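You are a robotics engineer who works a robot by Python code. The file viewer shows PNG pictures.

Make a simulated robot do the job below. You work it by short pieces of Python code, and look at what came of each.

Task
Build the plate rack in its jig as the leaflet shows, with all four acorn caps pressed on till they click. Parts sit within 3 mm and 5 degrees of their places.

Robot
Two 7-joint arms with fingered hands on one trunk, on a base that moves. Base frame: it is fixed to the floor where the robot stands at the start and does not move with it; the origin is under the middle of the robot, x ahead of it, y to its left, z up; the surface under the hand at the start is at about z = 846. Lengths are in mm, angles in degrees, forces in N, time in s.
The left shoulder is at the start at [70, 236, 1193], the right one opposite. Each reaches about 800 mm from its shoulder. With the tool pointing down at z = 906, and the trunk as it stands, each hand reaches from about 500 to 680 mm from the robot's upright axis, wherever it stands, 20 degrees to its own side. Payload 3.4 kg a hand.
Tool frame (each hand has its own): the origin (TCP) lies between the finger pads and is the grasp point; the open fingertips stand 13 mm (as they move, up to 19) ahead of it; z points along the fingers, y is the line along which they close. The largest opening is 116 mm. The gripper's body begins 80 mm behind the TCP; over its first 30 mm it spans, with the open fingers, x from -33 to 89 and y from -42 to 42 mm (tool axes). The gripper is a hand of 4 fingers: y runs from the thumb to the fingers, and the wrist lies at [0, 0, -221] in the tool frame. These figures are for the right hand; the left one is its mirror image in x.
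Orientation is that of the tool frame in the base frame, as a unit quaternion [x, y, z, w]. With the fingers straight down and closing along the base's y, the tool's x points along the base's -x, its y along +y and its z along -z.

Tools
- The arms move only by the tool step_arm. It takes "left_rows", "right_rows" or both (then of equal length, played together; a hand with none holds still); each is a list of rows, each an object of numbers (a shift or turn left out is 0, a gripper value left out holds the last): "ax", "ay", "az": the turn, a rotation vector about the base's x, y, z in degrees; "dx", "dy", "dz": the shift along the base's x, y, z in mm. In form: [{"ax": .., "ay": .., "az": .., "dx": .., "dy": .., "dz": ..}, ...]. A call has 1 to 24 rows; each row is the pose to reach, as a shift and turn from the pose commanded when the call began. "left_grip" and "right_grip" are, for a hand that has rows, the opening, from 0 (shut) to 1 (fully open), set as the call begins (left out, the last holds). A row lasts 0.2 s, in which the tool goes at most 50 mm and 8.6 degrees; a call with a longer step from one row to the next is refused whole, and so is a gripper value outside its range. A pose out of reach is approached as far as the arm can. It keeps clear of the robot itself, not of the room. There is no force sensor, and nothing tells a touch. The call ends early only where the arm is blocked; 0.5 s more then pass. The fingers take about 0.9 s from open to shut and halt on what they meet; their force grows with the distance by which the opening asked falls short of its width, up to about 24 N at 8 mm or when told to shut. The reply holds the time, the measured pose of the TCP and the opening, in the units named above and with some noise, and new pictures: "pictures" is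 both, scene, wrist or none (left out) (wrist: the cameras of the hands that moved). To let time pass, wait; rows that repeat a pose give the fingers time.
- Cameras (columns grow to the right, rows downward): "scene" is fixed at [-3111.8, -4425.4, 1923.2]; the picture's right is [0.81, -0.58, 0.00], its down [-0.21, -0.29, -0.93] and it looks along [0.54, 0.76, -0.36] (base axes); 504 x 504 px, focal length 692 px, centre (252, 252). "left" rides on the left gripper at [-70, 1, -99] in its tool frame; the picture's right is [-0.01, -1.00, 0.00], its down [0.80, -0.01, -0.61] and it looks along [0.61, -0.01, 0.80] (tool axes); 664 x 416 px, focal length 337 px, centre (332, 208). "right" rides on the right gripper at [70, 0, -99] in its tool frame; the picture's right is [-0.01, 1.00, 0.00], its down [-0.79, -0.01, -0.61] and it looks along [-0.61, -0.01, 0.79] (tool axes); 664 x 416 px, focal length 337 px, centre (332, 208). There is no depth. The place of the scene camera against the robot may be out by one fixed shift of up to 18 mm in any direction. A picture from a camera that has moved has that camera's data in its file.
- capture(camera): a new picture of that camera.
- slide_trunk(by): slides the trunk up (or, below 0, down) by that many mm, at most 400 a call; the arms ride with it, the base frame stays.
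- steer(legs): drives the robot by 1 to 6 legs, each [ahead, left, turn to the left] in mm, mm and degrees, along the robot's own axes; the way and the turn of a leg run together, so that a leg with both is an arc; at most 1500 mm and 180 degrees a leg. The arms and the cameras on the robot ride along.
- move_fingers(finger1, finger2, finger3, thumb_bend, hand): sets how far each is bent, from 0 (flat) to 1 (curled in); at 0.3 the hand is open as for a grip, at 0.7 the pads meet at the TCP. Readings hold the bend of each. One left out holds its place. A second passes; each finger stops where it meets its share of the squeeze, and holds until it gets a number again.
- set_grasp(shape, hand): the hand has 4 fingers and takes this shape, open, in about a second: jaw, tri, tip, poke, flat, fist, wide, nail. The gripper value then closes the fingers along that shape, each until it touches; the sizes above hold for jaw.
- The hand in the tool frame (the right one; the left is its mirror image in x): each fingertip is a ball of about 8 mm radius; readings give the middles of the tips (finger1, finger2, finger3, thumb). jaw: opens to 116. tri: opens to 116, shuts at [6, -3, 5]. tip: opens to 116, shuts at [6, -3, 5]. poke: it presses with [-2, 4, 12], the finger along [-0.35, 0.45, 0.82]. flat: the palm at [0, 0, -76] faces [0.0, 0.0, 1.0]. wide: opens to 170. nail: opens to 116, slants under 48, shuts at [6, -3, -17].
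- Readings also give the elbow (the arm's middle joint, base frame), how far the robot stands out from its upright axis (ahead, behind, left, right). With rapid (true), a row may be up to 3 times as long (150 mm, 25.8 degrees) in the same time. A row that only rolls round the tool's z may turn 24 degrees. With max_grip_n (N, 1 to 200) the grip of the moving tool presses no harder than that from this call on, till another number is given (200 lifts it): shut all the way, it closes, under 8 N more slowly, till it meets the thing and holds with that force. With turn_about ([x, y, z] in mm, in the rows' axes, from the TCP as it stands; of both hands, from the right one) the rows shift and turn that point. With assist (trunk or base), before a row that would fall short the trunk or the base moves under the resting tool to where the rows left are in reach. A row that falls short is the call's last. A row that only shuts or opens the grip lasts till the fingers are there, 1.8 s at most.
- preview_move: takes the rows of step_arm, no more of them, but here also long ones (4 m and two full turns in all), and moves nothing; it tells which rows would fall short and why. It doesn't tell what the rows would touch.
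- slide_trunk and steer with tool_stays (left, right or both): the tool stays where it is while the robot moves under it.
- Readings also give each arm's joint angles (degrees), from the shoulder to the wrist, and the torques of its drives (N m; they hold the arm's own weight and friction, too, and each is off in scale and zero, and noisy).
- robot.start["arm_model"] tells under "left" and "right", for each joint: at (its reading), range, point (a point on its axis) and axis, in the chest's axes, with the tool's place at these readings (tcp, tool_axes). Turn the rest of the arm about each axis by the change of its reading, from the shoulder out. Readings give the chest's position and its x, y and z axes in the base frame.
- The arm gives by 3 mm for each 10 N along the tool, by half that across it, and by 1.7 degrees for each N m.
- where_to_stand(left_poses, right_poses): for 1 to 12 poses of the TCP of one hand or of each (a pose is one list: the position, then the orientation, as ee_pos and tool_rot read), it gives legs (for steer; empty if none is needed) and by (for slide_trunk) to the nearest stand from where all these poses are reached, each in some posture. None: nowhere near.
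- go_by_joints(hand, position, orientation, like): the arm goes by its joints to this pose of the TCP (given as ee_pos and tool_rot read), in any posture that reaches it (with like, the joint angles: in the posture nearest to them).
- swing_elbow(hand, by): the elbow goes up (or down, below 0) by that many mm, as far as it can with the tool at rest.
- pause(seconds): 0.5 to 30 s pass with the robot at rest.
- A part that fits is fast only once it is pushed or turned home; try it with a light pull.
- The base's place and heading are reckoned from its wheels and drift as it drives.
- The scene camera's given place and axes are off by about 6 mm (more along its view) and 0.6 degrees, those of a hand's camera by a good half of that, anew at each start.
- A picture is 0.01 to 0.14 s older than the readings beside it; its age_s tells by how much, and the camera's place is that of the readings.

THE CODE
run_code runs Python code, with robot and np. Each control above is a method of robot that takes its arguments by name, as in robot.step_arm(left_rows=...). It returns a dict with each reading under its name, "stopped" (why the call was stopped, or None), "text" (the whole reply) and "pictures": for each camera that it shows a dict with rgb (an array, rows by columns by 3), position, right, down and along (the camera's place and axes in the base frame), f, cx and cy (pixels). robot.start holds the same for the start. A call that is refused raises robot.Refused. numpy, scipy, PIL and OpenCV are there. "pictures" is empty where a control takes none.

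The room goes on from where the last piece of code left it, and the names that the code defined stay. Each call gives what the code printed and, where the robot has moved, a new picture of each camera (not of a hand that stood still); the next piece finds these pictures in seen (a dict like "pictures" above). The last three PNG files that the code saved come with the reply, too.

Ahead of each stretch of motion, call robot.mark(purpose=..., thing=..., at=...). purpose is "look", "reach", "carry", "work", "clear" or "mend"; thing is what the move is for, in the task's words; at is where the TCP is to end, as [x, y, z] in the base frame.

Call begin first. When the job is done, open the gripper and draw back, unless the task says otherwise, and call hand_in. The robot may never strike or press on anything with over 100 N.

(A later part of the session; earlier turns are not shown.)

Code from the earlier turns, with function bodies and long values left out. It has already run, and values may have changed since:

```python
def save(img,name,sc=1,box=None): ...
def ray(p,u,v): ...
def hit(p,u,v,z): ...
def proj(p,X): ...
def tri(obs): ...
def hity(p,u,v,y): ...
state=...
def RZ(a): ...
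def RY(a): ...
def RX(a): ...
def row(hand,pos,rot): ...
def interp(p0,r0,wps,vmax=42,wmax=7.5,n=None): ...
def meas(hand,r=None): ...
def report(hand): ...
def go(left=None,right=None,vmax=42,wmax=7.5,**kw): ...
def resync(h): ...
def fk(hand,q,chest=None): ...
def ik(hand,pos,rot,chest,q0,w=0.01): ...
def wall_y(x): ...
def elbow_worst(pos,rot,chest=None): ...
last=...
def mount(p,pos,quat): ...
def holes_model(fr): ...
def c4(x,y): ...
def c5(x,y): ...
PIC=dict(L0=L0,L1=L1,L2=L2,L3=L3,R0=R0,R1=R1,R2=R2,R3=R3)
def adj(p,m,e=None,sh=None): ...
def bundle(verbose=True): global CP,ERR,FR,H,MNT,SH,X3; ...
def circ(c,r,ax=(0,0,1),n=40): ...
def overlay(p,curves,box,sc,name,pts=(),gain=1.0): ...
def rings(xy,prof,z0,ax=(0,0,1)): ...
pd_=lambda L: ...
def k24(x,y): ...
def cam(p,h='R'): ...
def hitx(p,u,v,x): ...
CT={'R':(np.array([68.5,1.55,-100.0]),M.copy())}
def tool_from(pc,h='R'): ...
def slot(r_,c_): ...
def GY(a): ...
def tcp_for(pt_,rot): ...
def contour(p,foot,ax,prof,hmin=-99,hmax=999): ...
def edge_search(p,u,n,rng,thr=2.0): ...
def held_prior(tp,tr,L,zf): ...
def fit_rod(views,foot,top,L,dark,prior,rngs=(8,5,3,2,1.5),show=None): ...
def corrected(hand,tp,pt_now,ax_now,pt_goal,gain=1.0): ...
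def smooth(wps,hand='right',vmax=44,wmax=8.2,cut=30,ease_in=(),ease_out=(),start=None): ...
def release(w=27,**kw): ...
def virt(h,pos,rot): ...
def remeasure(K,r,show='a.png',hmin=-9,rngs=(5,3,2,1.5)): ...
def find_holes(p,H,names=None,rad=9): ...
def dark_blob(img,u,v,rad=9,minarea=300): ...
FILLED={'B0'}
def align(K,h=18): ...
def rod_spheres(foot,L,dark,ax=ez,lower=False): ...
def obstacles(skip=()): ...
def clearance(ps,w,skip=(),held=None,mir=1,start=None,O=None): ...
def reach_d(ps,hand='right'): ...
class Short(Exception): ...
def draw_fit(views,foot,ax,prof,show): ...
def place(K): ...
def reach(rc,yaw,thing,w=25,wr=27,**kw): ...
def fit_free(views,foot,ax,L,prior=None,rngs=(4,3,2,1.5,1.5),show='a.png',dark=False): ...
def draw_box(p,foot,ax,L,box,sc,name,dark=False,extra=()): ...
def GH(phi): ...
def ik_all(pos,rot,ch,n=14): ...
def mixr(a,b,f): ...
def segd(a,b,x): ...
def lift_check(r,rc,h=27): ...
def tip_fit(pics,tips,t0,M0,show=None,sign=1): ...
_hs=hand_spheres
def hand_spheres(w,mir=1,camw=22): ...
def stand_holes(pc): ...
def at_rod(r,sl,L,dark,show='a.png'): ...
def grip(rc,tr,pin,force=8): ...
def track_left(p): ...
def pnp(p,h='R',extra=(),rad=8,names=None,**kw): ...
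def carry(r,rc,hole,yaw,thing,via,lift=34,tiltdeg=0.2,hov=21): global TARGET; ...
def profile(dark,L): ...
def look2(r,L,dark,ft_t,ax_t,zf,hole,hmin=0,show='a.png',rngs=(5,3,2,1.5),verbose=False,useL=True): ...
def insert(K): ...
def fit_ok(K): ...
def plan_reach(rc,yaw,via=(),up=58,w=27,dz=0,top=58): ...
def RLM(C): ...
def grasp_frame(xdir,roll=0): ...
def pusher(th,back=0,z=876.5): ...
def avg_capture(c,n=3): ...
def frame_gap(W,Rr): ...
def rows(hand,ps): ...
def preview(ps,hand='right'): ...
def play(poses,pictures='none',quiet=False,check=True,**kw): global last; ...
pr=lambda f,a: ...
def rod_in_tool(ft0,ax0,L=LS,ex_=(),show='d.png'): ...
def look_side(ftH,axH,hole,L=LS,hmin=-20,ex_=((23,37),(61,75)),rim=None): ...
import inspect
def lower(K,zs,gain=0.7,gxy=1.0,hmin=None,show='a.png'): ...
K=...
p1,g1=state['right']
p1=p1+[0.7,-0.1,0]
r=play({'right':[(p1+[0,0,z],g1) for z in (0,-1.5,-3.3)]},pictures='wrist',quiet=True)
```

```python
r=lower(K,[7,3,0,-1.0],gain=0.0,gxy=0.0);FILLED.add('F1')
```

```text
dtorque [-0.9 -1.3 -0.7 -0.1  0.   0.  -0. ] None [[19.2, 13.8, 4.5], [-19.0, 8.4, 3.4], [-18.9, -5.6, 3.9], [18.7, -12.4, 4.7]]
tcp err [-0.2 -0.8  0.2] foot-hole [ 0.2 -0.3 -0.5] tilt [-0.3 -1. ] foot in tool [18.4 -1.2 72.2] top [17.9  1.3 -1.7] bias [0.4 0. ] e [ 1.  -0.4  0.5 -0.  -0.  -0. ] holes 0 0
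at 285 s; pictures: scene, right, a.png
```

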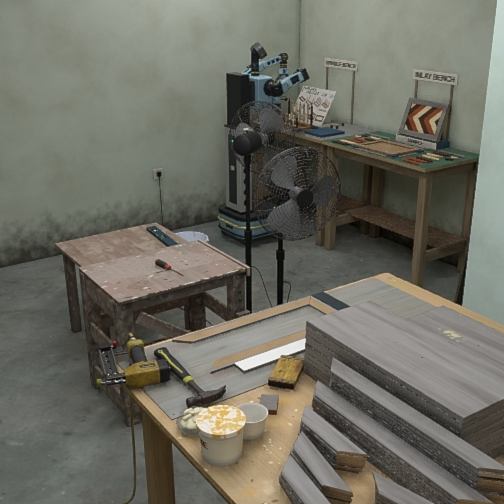

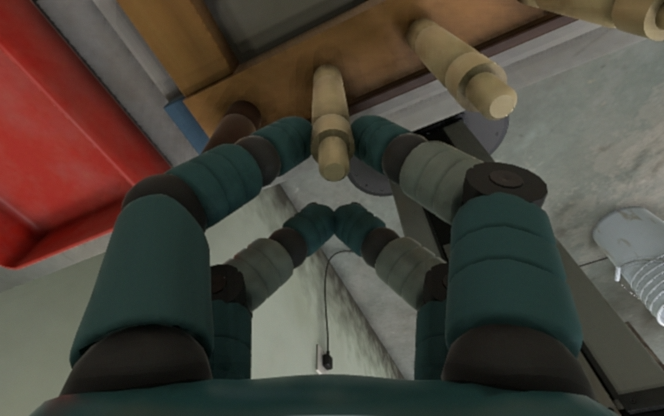

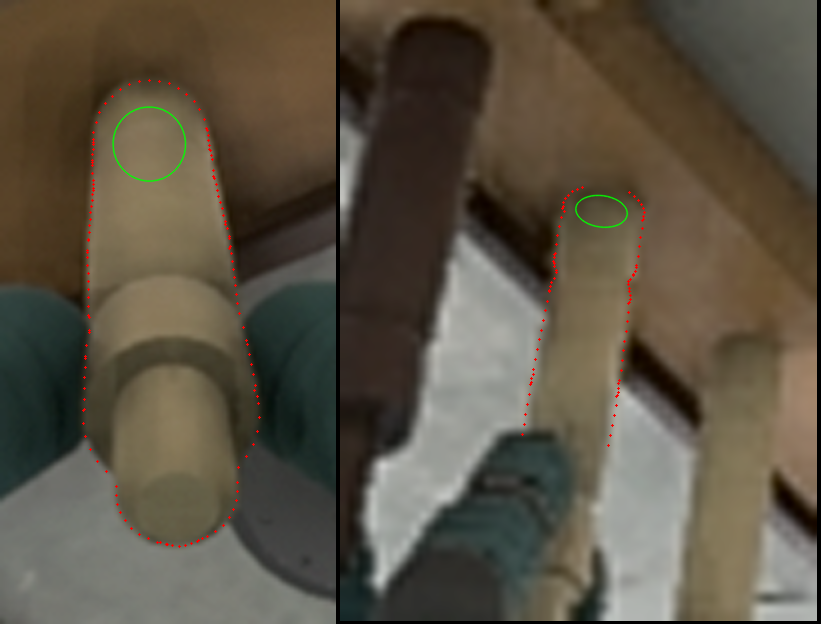

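```python
pl=avg_capture('left',4)
save(pl['rgb'],'a.png',2)
print(list(CP.keys()) if isinstance(CP,dict) else len(CP), list(PIC.keys()) if isinstance(PIC,dict) else len(PIC))
for k in PIC:
    p=PIC[k];print(k,np.round(p['position']),np.round(p['along'],2))
print(MNT,CT)
```

```text
['L0', 'L1', 'L2', 'L3', 'R0', 'R1', 'R2', 'R3', 'R4'] ['L0', 'L1', 'L2', 'L3', 'R0', 'R1', 'R2', 'R3', 'R4']
L0 [ 475.  -77. 1211.] [-0.6 -0.  -0.8]
L1 [ 475.   -7. 1222.] [-0.5 -0.  -0.9]
L2 [ 395. -156. 1220.] [-0.5 -0.  -0.9]
L3 [ 562.  242. 1233.] [-0.4 -0.4 -0.8]
R0 [ 246. -347. 1188.] [ 0.6 -0.  -0.8]
R1 [ 256. -313. 1190.] [ 0.7 -0.  -0.8]
R2 [ 176. -463. 1189.] [ 0.7 -0.  -0.8]
R3 [ 282. -214. 1201.] [ 0.8 -0.  -0.6]
R4 [ 492. -444. 1160.] [-0.6  0.  -0.8]
{'L': array([ 0.4, -0.1,  1.5,  0.1,  0.2, -0.2]), 'R': array([ 1.7,  1.6, -0.8,  0.3, -0. ,  0.1])} {'R': (array([  68.5,    1.6, -100. ]), array([[-0. , -0.8, -0.6],
       [ 1. , -0. , -0. ],
       [ 0. , -0.6,  0.8]])), 'L': (array([-69. ,  -0.4, -98.2]), array([[-0. ,  0.8,  0.6],
       [-1. , -0. , -0. ],
       [-0. , -0.6,  0.8]]))}
at 285 s; pictures: a.png
```

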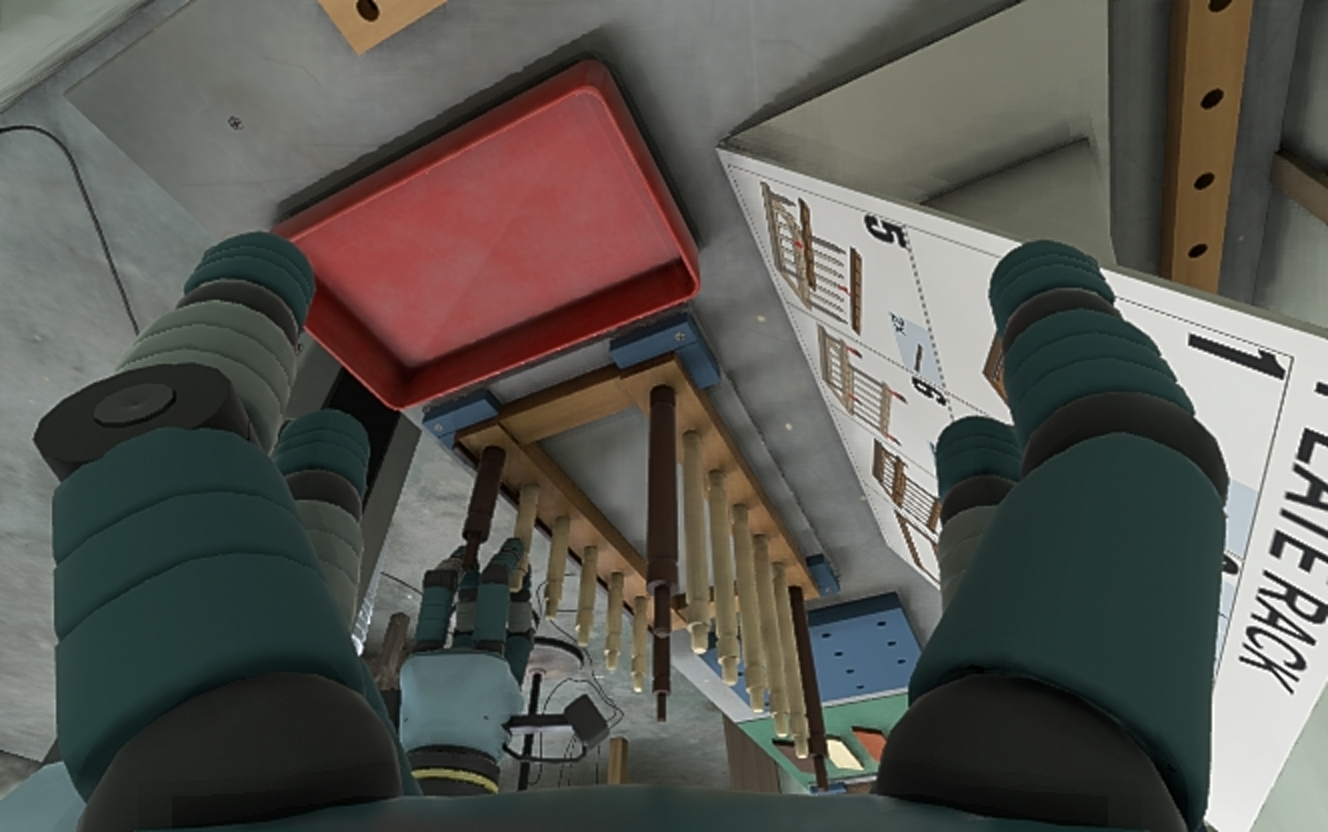

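```python
CL=pnp(pl,'L')
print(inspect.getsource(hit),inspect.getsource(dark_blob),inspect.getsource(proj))
for z in (838,848,852,856,860):
    P=np.array([hit(CL,(u/2,v/2),z) for u,v in [(1218,3),(1212,98),(1204,180),(1197,250)]])
    print(z,P[:,:2].round(1).tolist(),np.linalg.norm(np.diff(P,axis=0),axis=1))
save(pl['rgb'],'a.png',5,(480,0,664,200))
save(PIC['L3']['rgb'],'b.png',2)
save(PIC['R3']['rgb'],'c.png',2)
```

```text
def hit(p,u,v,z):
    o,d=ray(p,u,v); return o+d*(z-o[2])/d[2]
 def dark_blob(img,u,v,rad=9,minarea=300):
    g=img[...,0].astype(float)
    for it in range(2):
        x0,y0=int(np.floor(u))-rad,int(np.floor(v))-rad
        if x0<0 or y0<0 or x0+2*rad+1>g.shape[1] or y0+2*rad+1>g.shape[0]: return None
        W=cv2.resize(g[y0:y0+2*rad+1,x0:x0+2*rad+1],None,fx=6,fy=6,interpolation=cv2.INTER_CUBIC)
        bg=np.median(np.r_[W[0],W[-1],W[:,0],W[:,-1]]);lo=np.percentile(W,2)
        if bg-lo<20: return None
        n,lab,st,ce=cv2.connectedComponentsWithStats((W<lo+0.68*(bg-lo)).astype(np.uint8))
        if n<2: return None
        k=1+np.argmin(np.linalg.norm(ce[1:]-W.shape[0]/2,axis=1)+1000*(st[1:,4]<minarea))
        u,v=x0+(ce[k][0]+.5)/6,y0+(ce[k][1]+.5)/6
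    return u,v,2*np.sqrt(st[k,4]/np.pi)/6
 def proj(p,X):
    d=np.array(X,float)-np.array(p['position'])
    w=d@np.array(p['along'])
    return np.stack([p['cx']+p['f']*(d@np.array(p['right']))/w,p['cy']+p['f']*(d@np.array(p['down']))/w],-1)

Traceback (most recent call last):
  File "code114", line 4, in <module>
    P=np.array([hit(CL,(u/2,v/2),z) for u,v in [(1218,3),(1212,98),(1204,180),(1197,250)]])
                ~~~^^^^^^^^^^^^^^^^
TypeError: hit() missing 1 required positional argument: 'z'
at 285 s; pictures: none, as the robot has not moved
```

```python
for z in (838,848,852,856,860):
    P=np.array([hit(CL,u/2,v/2,z) for u,v in [(1218,3),(1212,98),(1204,180),(1197,250)]])
    print(z,P[:,:2].round(1).tolist(),np.linalg.norm(np.diff(P,axis=0),axis=1))
save(pl['rgb'],'a.png',5,(480,0,664,200))
save(PIC['L3']['rgb'],'b.png',2)
save(PIC['R3']['rgb'],'c.png',2)
```

```text
838 [[733.2, 52.2], [733.1, 3.4], [731.6, -46.2], [729.9, -96.3]] [48.8 49.6 50.1]
848 [[727.9, 57.7], [727.8, 10.2], [726.3, -38.0], [724.7, -86.7]] [47.4 48.3 48.7]
852 [[725.8, 59.9], [725.7, 13.0], [724.2, -34.7], [722.6, -82.8]] [46.9 47.7 48.1]
856 [[723.7, 62.1], [723.6, 15.7], [722.1, -31.5], [720.5, -79.0]] [46.4 47.2 47.6]
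860 [[721.5, 64.3], [721.4, 18.4], [720.0, -28.2], [718.4, -75.2]] [45.8 46.6 47. ]
at 285 s; pictures: a.png, b.png, c.png
```

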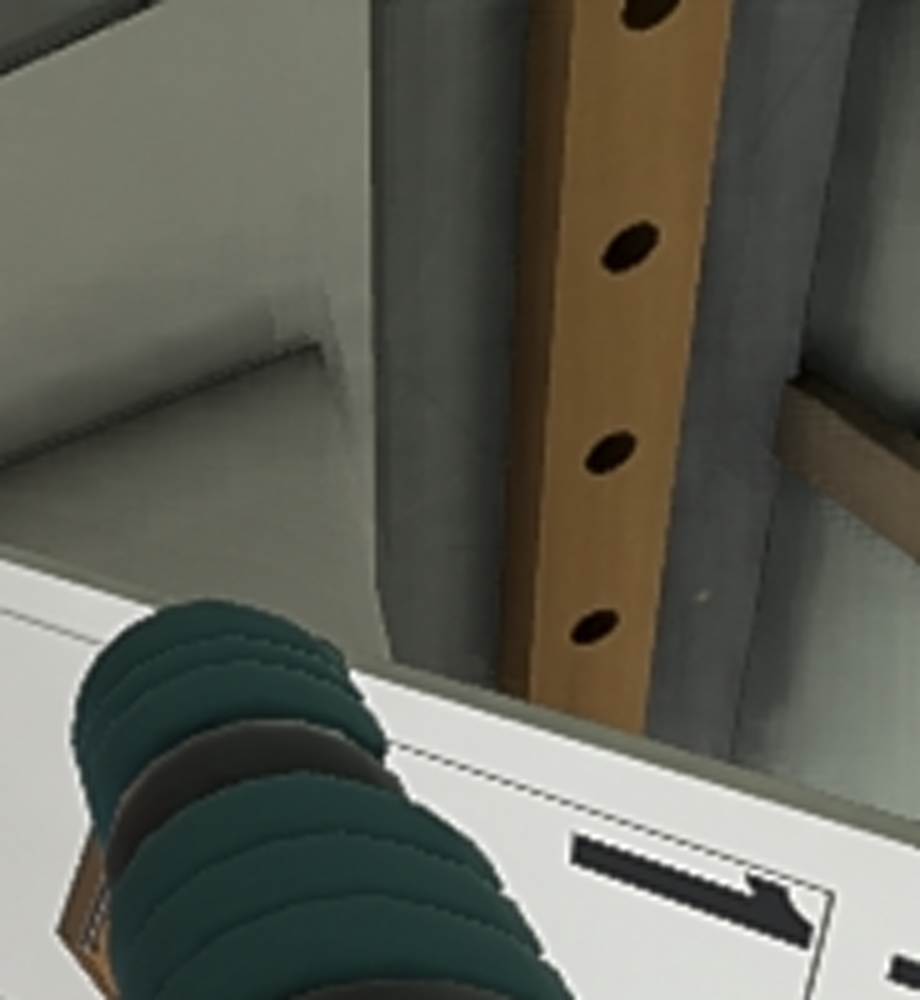

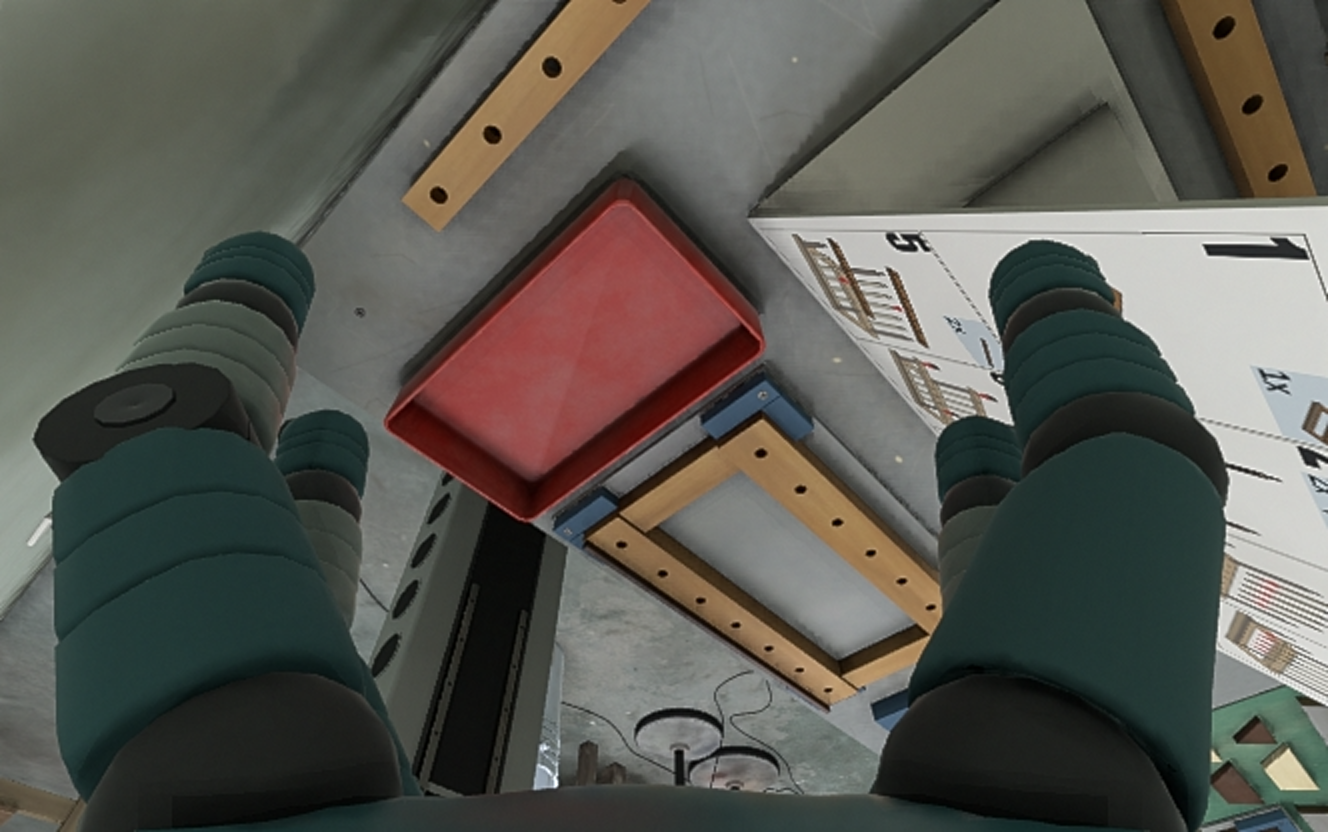

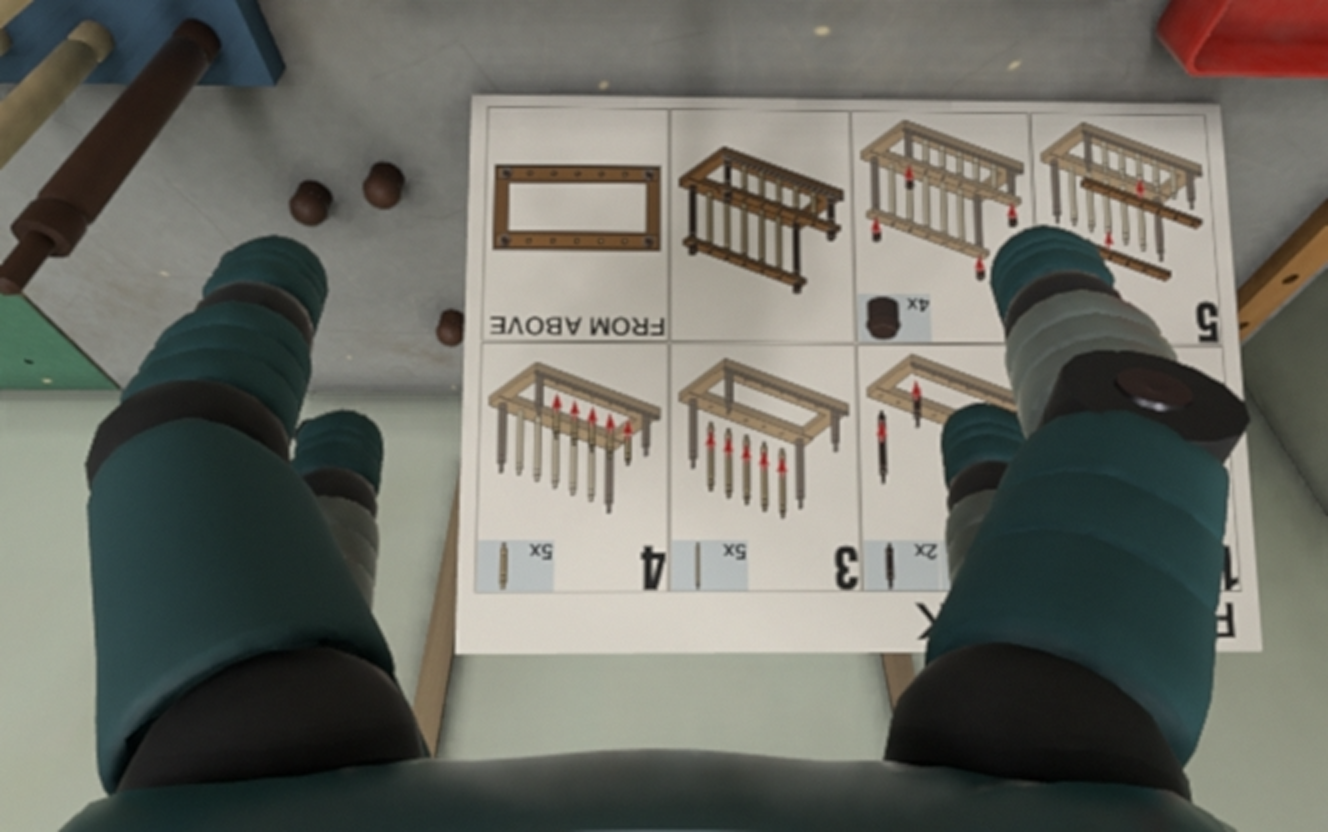

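```python
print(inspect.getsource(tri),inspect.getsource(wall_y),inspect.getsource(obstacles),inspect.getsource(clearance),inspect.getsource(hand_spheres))
C3=CP['L3']
def both(a,b): return tri([(CL,a[0]/2,a[1]/2),(C3,b[0]/2,b[1]/2)])
for nm,a,b in [('leaflet corner',(718,148),(748,216)),('strut corner',(1089,138),(1106,101)),('h1',(1212,98),(1252,104)),('h2',(1204,180),(1278,172)),('h0',(1218,0),(1224,27)),('rail1 h0',(367,8),(438,195)),('rail1 corner',(360,55),(440,231))]:
    try: print(nm,both(a,b))
    except Exception as e: print(e)
for nm,uv in [('base back edge a',(1108,2)),('base back edge b',(1110,240)),('base left edge',(1010,3)),('base left edge2',(730,138)),('table back a',(1302,3)),('table back b',(1256,295)),('rail foot a',(1174,3)),('rail foot b',(1160,270)),('post',(1280,150))]:
    print(nm,hit(CL,uv[0]/2,uv[1]/2,838),hit(CL,uv[0]/2,uv[1]/2,843))
for nm,uv in [('rail top near a',(1189,3)),('rail top near b',(1172,270)),('rail top far a',(1252,3)),('rail top far b',(1218,285))]:
    print(nm,hit(CL,uv[0]/2,uv[1]/2,852),hit(CL,uv[0]/2,uv[1]/2,856))
save(PIC['R1']['rgb'],'a.png',2);save(PIC['R2']['rgb'],'b.png',2);save(PIC['R4']['rgb'],'c.png',2)
```

```text
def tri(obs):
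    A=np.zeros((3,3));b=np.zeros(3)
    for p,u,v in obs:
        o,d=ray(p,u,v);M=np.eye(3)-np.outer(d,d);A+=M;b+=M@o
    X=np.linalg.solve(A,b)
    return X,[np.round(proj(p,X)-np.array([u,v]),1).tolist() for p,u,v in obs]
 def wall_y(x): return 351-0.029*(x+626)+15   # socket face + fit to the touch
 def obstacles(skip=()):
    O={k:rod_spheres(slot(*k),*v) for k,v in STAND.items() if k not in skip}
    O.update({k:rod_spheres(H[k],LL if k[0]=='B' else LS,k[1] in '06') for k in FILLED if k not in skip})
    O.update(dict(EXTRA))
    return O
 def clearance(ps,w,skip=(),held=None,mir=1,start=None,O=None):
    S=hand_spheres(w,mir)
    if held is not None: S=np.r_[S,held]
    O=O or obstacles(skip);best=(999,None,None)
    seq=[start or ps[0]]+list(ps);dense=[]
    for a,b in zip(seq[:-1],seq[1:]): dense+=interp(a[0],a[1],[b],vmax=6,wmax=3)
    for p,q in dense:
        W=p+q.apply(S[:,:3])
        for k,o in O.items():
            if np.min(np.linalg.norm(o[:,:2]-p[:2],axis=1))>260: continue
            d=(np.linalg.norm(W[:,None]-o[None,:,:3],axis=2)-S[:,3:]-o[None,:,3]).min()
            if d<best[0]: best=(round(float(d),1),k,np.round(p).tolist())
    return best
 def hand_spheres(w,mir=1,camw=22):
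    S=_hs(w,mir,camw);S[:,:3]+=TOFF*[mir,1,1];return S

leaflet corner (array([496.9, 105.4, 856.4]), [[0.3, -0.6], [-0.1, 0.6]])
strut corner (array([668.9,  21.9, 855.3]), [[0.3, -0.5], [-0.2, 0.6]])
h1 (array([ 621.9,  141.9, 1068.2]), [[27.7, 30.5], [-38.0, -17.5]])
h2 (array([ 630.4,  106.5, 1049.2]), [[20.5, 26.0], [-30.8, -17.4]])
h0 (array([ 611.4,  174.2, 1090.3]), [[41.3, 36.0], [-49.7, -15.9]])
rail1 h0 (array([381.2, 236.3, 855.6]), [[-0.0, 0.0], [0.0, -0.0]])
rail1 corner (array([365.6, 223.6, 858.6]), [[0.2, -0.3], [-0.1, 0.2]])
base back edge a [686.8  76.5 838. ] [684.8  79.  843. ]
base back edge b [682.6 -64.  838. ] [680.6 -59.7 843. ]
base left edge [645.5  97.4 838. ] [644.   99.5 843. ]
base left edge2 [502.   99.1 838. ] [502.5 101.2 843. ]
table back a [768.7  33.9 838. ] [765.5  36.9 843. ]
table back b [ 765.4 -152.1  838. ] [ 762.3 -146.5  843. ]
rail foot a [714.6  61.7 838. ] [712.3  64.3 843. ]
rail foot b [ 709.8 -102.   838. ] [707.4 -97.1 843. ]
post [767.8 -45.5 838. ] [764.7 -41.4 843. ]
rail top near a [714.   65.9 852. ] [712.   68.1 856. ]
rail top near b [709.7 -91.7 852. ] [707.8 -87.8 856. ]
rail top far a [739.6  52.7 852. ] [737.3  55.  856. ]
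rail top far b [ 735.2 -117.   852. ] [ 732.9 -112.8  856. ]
at 285 s; pictures: a.png, b.png, c.png
```

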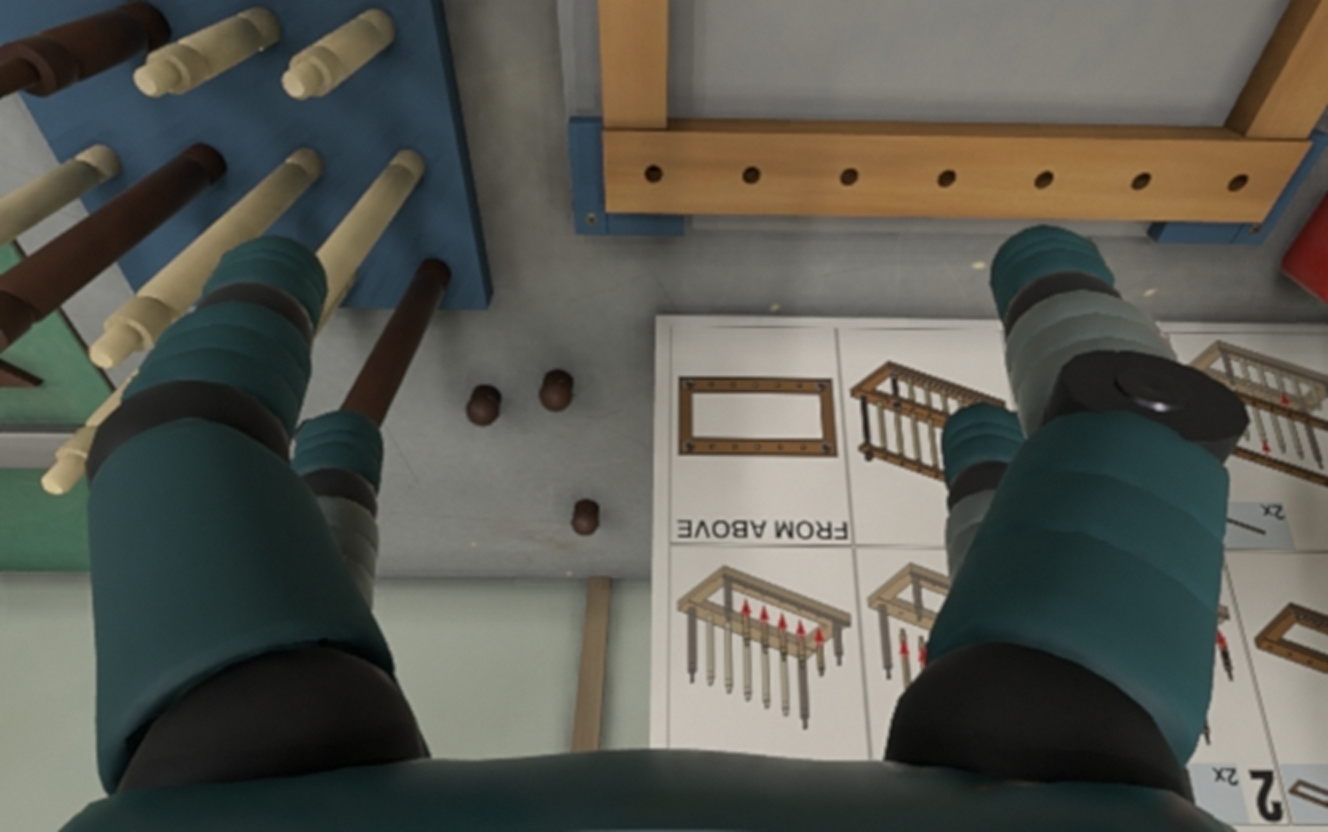

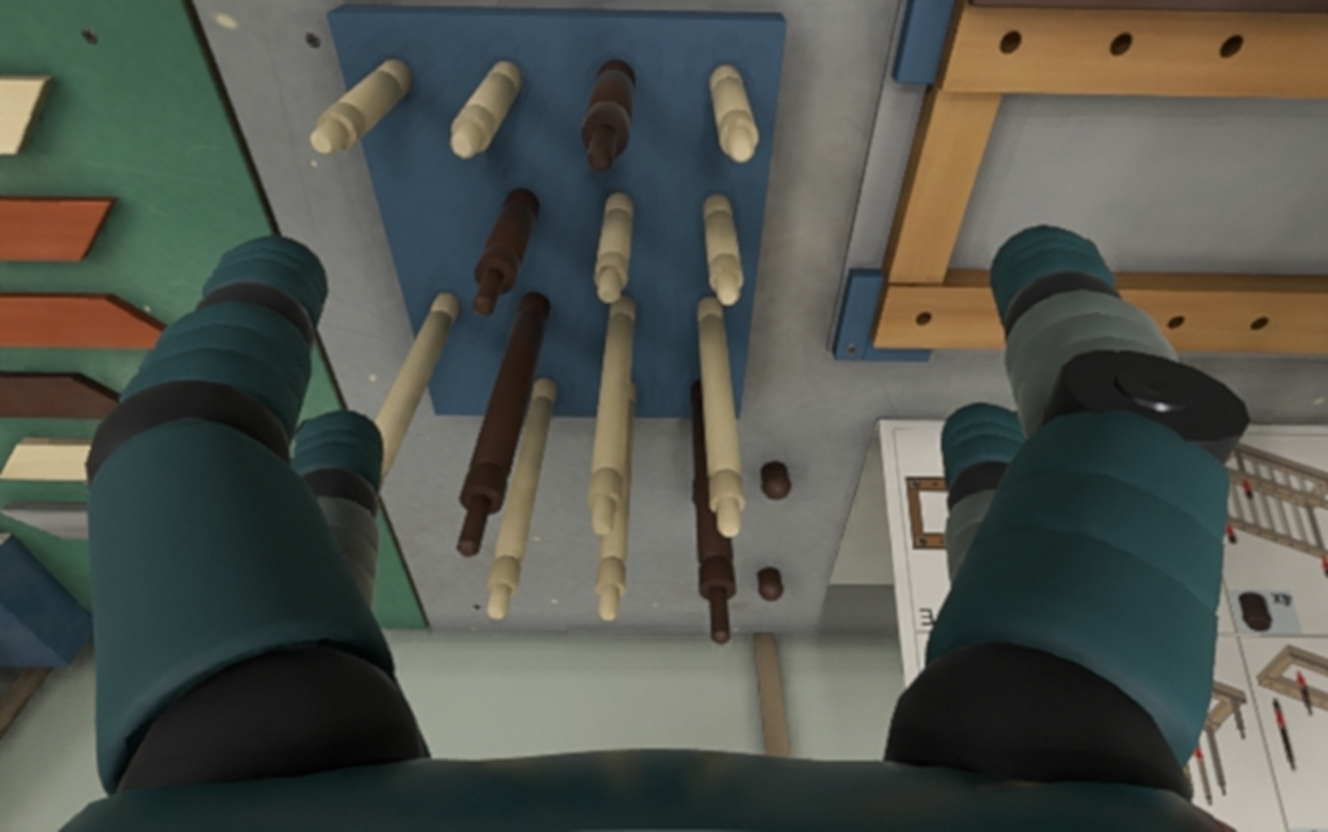

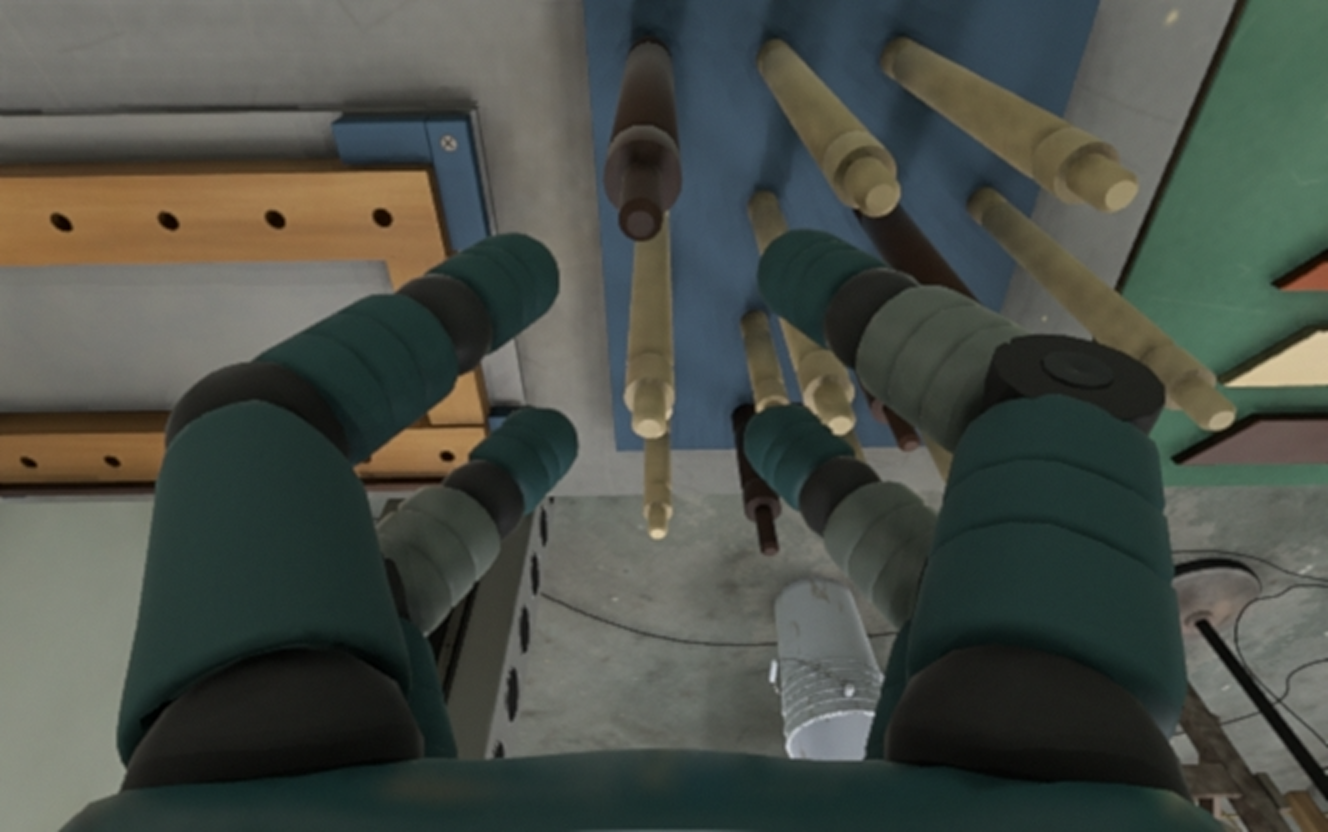

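```python
for uv in [(1224,27),(1252,104),(1278,172)]: print('L3 rail2',hit(C3,uv[0]/2,uv[1]/2,852))
def blob(C,u,v,rad=7):
    b=dark_blob(C['rgb'],u,v,rad,minarea=150);return b
for a,b in [((1218,3),(1252,104)),((1212,98),(1278,172))]:
    print(both(a,b))
# rail 1
for uv in [(438,195),(492,134),(551,67)]:
    b=blob(C3,uv[0]/2,uv[1]/2,9);print('rail1',b,hit(C3,b[0],b[1],852),hit(C3,b[0],b[1],856))
for uv in [(402,200),(440,231),(650,0),(567,0)]: print('rail1 corner',hit(C3,uv[0]/2,uv[1]/2,852))
R3=CP['R3'];R1=CP['R1'];R2=CP['R2'];R0=CP['R0']
for uv in [(1291,279),(1243,325)]: print('R3 rail1',hit(R3,uv[0]/2,uv[1]/2,852))
# leaflet corners
print('BR',tri([(R3,472/2,96/2),(R1,656/2,316/2),(R2,880/2,421/2)]))
print('BL',tri([(R3,1218/2,104/2),(CL,718/2,148/2),(C3,748/2,216/2)]))
for nm,obs in [('cap a',[(R3,383,186),(R1,556,392),(R2,775,482)]),('cap b',[(R3,310,203),(R1,483,407)]),('cap c',[(R3,451,328),(R1,585,518),(R2,770,584)])]:
    print(nm,tri([(c,u/2,v/2) for c,u,v in obs]))
save(PIC['R0']['rgb'],'a.png',2);save(PIC['L1']['rgb'],'b.png',2);save(PIC['L0']['rgb'],'c.png',2)
```

```text
L3 rail2 [725.9  13.2 852. ]
L3 rail2 [724.4 -34.8 852. ]
L3 rail2 [723.5 -83.  852. ]
(array([ 546.1,  252.4, 1226. ]), [[-370.4, -65.9], [-1320.7, 85.8]])
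(array([ 547.4,  251.8, 1223.5]), [[-404.8, -106.4], [-1046.7, -12.0]])
rail1 (np.float64(219.39788408463662), np.float64(97.69963201471941), np.float64(8.768667025035858)) [379.6 235.8 852. ] [381.5 235.9 856. ]
rail1 (np.float64(246.1785617734523), np.float64(67.48330629899974), np.float64(9.338999347593866)) [427.5 234.5 852. ] [428.9 234.5 856. ]
rail1 (np.float64(275.98940820443846), np.float64(33.701804528132705), np.float64(10.2559121242909)) [475.6 233.2 852. ] [476.5 233.2 856. ]
rail1 corner [362.5 248.9 852. ]
rail1 corner [362.4 223.4 852. ]
rail1 corner [531.8 219.  852. ]
rail1 corner [503.3 247.  852. ]
R3 rail1 [619.2 229.  852. ]
R3 rail1 [666.5 227.9 852. ]
BR (array([ 482.4, -318.3,  844.5]), [[-0.2, -0.2], [0.3, 0.3], [-0.1, -0.1]])
BL (array([494.5,  99.7, 841.7]), [[-0.5, 0.4], [-0.4, -0.9], [0.1, 0.7]])
cap a (array([ 536.7, -385.2,  849.3]), [[-0.2, 0.4], [0.1, -0.1], [0.1, -0.3]])
cap b (array([ 549.6, -435.9,  848. ]), [[-0.1, 0.5], [0.1, -0.4]])
cap c (array([ 663.6, -377.5,  849.2]), [[-0.1, 0.1], [0.2, -0.1], [-0.1, 0.0]])
at 285 s; pictures: a.png, b.png, c.png
```

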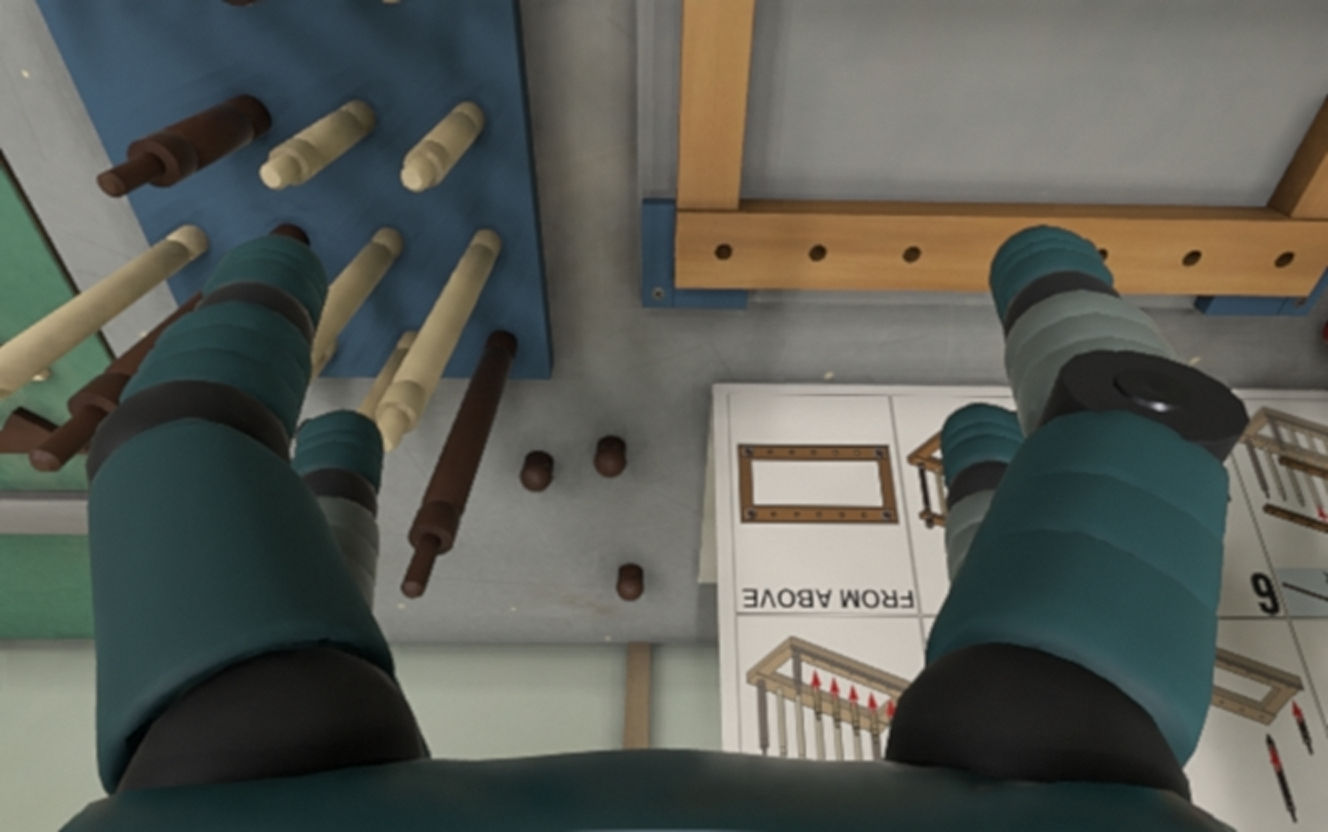

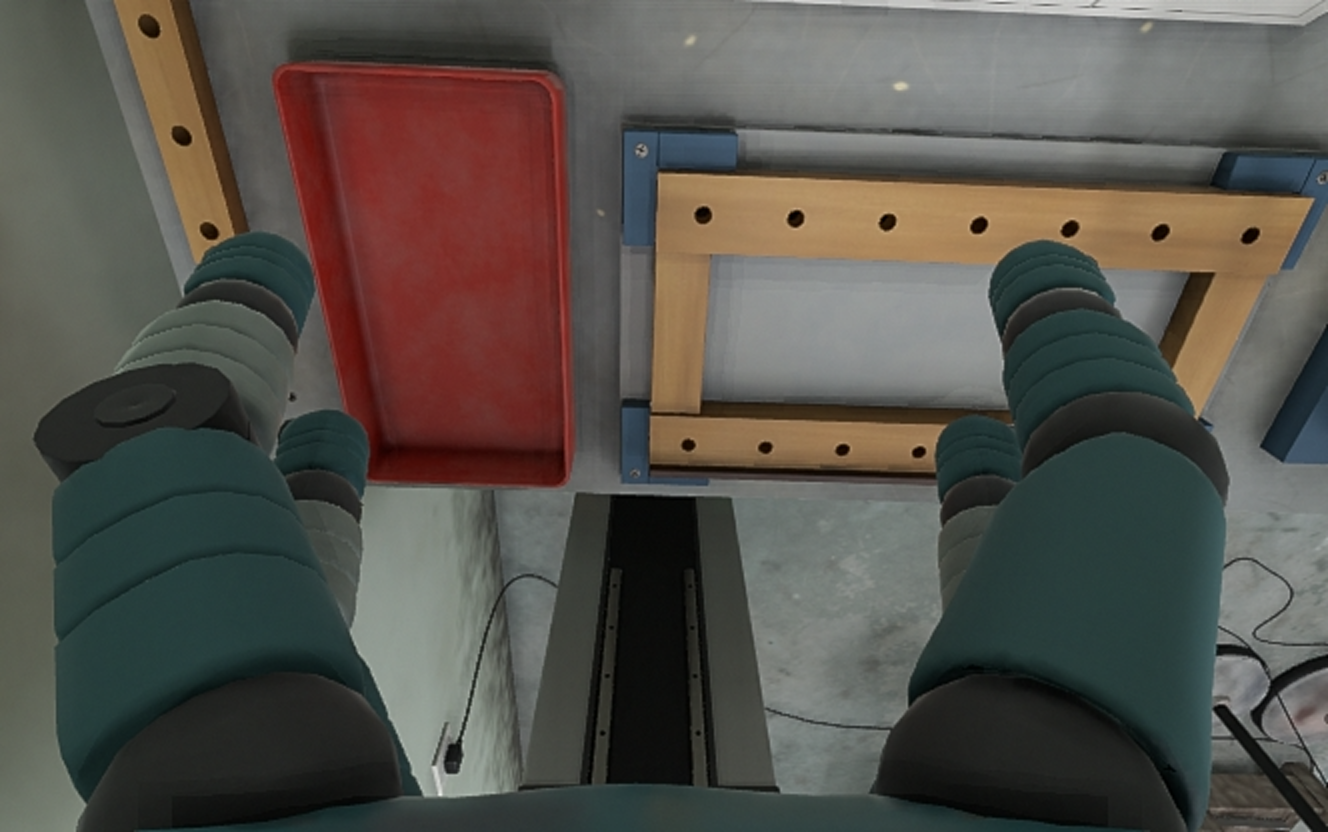

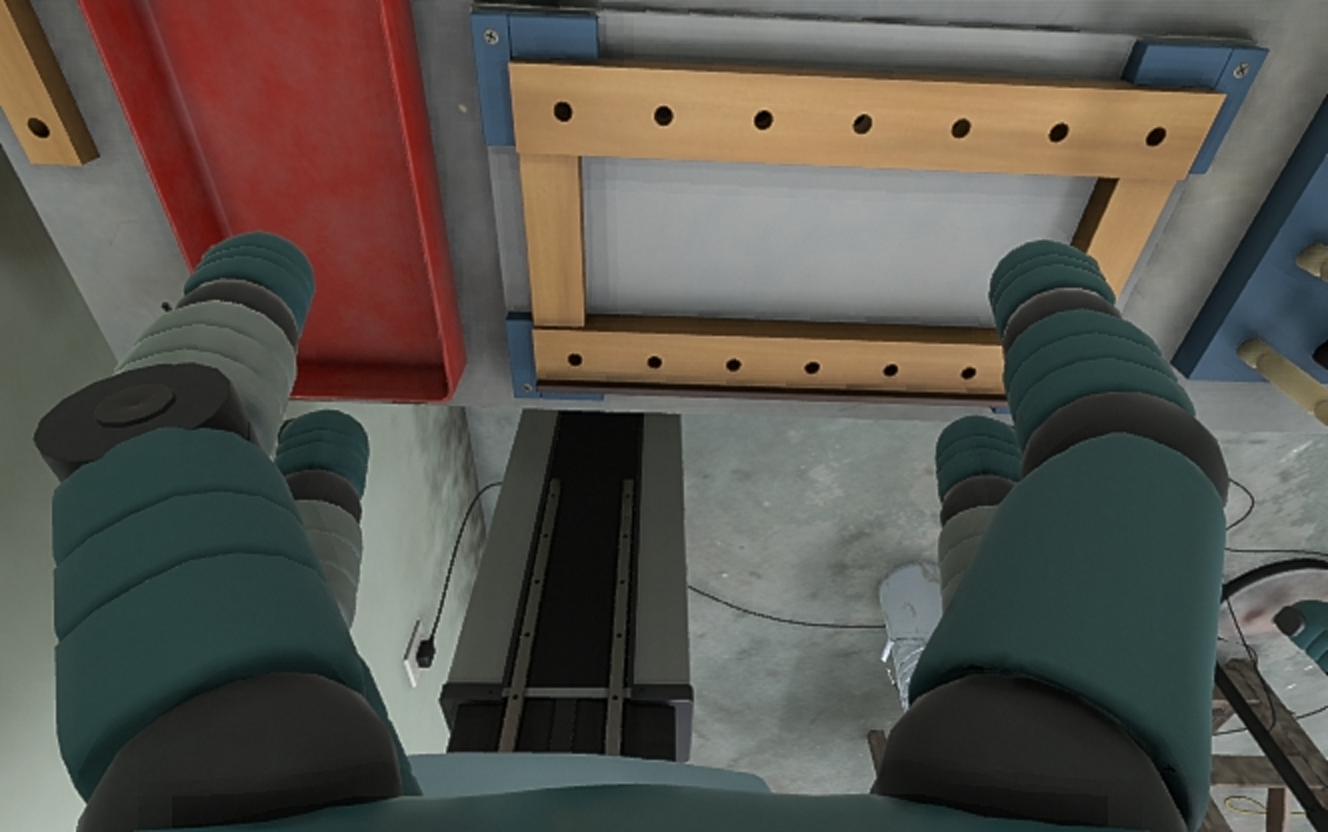

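```python
print(last['text'])
sc=robot.capture(camera='scene')['pictures']['scene']
ims=[robot.capture(camera='scene')['pictures']['scene']['rgb'].astype(float) for i in range(5)]
save(np.mean(ims,0).astype(np.uint8),'a.png',5,(200,30,400,260))
print('grid',tri([(R3,670/2,342/2),(R1,852/2,545/2),(R0,920/2,617/2)]))
print('grid2',tri([(R3,483/2,342/2),(R1,671/2,545/2),(R0,737/2,614/2)]))
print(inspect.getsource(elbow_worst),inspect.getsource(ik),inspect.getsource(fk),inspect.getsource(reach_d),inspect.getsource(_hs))
```

```text
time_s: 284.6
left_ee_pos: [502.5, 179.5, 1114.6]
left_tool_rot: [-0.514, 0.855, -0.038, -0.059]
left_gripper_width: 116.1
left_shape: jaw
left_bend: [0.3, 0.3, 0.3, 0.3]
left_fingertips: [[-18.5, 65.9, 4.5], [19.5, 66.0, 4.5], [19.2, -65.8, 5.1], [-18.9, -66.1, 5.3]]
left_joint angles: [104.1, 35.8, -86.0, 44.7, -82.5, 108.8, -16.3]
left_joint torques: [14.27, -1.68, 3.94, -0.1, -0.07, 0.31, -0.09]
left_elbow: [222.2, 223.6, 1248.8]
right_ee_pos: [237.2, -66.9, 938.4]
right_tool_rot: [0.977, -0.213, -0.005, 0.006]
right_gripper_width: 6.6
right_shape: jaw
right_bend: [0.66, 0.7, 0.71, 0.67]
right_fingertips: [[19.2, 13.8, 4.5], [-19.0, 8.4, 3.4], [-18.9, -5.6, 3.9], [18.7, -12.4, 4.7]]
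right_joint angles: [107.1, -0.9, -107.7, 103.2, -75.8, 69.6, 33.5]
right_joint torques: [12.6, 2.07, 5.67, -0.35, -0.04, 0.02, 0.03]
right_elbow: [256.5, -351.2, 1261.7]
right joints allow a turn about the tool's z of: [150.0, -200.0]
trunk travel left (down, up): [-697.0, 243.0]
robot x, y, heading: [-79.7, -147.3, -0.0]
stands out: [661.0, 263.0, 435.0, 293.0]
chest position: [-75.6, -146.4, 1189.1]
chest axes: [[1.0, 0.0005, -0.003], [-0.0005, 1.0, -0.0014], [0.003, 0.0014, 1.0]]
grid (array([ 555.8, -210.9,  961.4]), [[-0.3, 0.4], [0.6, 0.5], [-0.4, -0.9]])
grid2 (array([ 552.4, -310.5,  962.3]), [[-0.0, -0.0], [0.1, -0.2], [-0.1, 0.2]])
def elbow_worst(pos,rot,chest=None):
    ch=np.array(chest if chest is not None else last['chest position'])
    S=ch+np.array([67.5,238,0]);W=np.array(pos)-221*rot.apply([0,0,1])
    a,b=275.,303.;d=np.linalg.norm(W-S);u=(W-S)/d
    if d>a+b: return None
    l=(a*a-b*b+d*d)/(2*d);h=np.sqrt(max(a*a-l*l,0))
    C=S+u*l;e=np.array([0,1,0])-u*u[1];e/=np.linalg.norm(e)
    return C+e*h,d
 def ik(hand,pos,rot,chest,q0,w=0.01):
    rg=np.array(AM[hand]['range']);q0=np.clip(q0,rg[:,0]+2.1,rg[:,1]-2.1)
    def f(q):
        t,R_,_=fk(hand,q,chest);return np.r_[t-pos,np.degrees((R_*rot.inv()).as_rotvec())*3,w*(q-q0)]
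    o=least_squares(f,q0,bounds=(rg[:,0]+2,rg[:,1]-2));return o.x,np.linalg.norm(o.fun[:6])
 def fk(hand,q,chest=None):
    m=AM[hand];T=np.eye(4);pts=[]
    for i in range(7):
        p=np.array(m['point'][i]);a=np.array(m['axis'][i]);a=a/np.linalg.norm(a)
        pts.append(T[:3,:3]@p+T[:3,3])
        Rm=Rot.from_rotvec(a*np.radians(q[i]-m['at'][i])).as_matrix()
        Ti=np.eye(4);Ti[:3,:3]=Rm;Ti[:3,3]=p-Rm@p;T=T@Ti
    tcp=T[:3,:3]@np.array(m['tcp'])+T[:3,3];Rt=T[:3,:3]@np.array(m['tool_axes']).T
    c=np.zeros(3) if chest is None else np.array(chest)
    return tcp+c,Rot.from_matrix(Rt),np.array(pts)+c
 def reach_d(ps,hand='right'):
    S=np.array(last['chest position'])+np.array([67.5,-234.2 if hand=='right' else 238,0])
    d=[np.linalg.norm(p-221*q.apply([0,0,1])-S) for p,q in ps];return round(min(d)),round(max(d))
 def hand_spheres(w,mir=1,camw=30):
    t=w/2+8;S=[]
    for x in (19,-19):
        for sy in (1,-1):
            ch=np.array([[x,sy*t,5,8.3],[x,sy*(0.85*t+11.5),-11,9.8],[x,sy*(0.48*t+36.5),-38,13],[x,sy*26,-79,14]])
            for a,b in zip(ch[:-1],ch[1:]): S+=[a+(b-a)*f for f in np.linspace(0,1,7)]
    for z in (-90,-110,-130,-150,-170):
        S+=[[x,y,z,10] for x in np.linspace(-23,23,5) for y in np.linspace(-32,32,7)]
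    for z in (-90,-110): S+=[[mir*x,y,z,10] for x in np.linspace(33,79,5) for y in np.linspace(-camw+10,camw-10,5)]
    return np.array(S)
at 285 s; pictures: a.png
```

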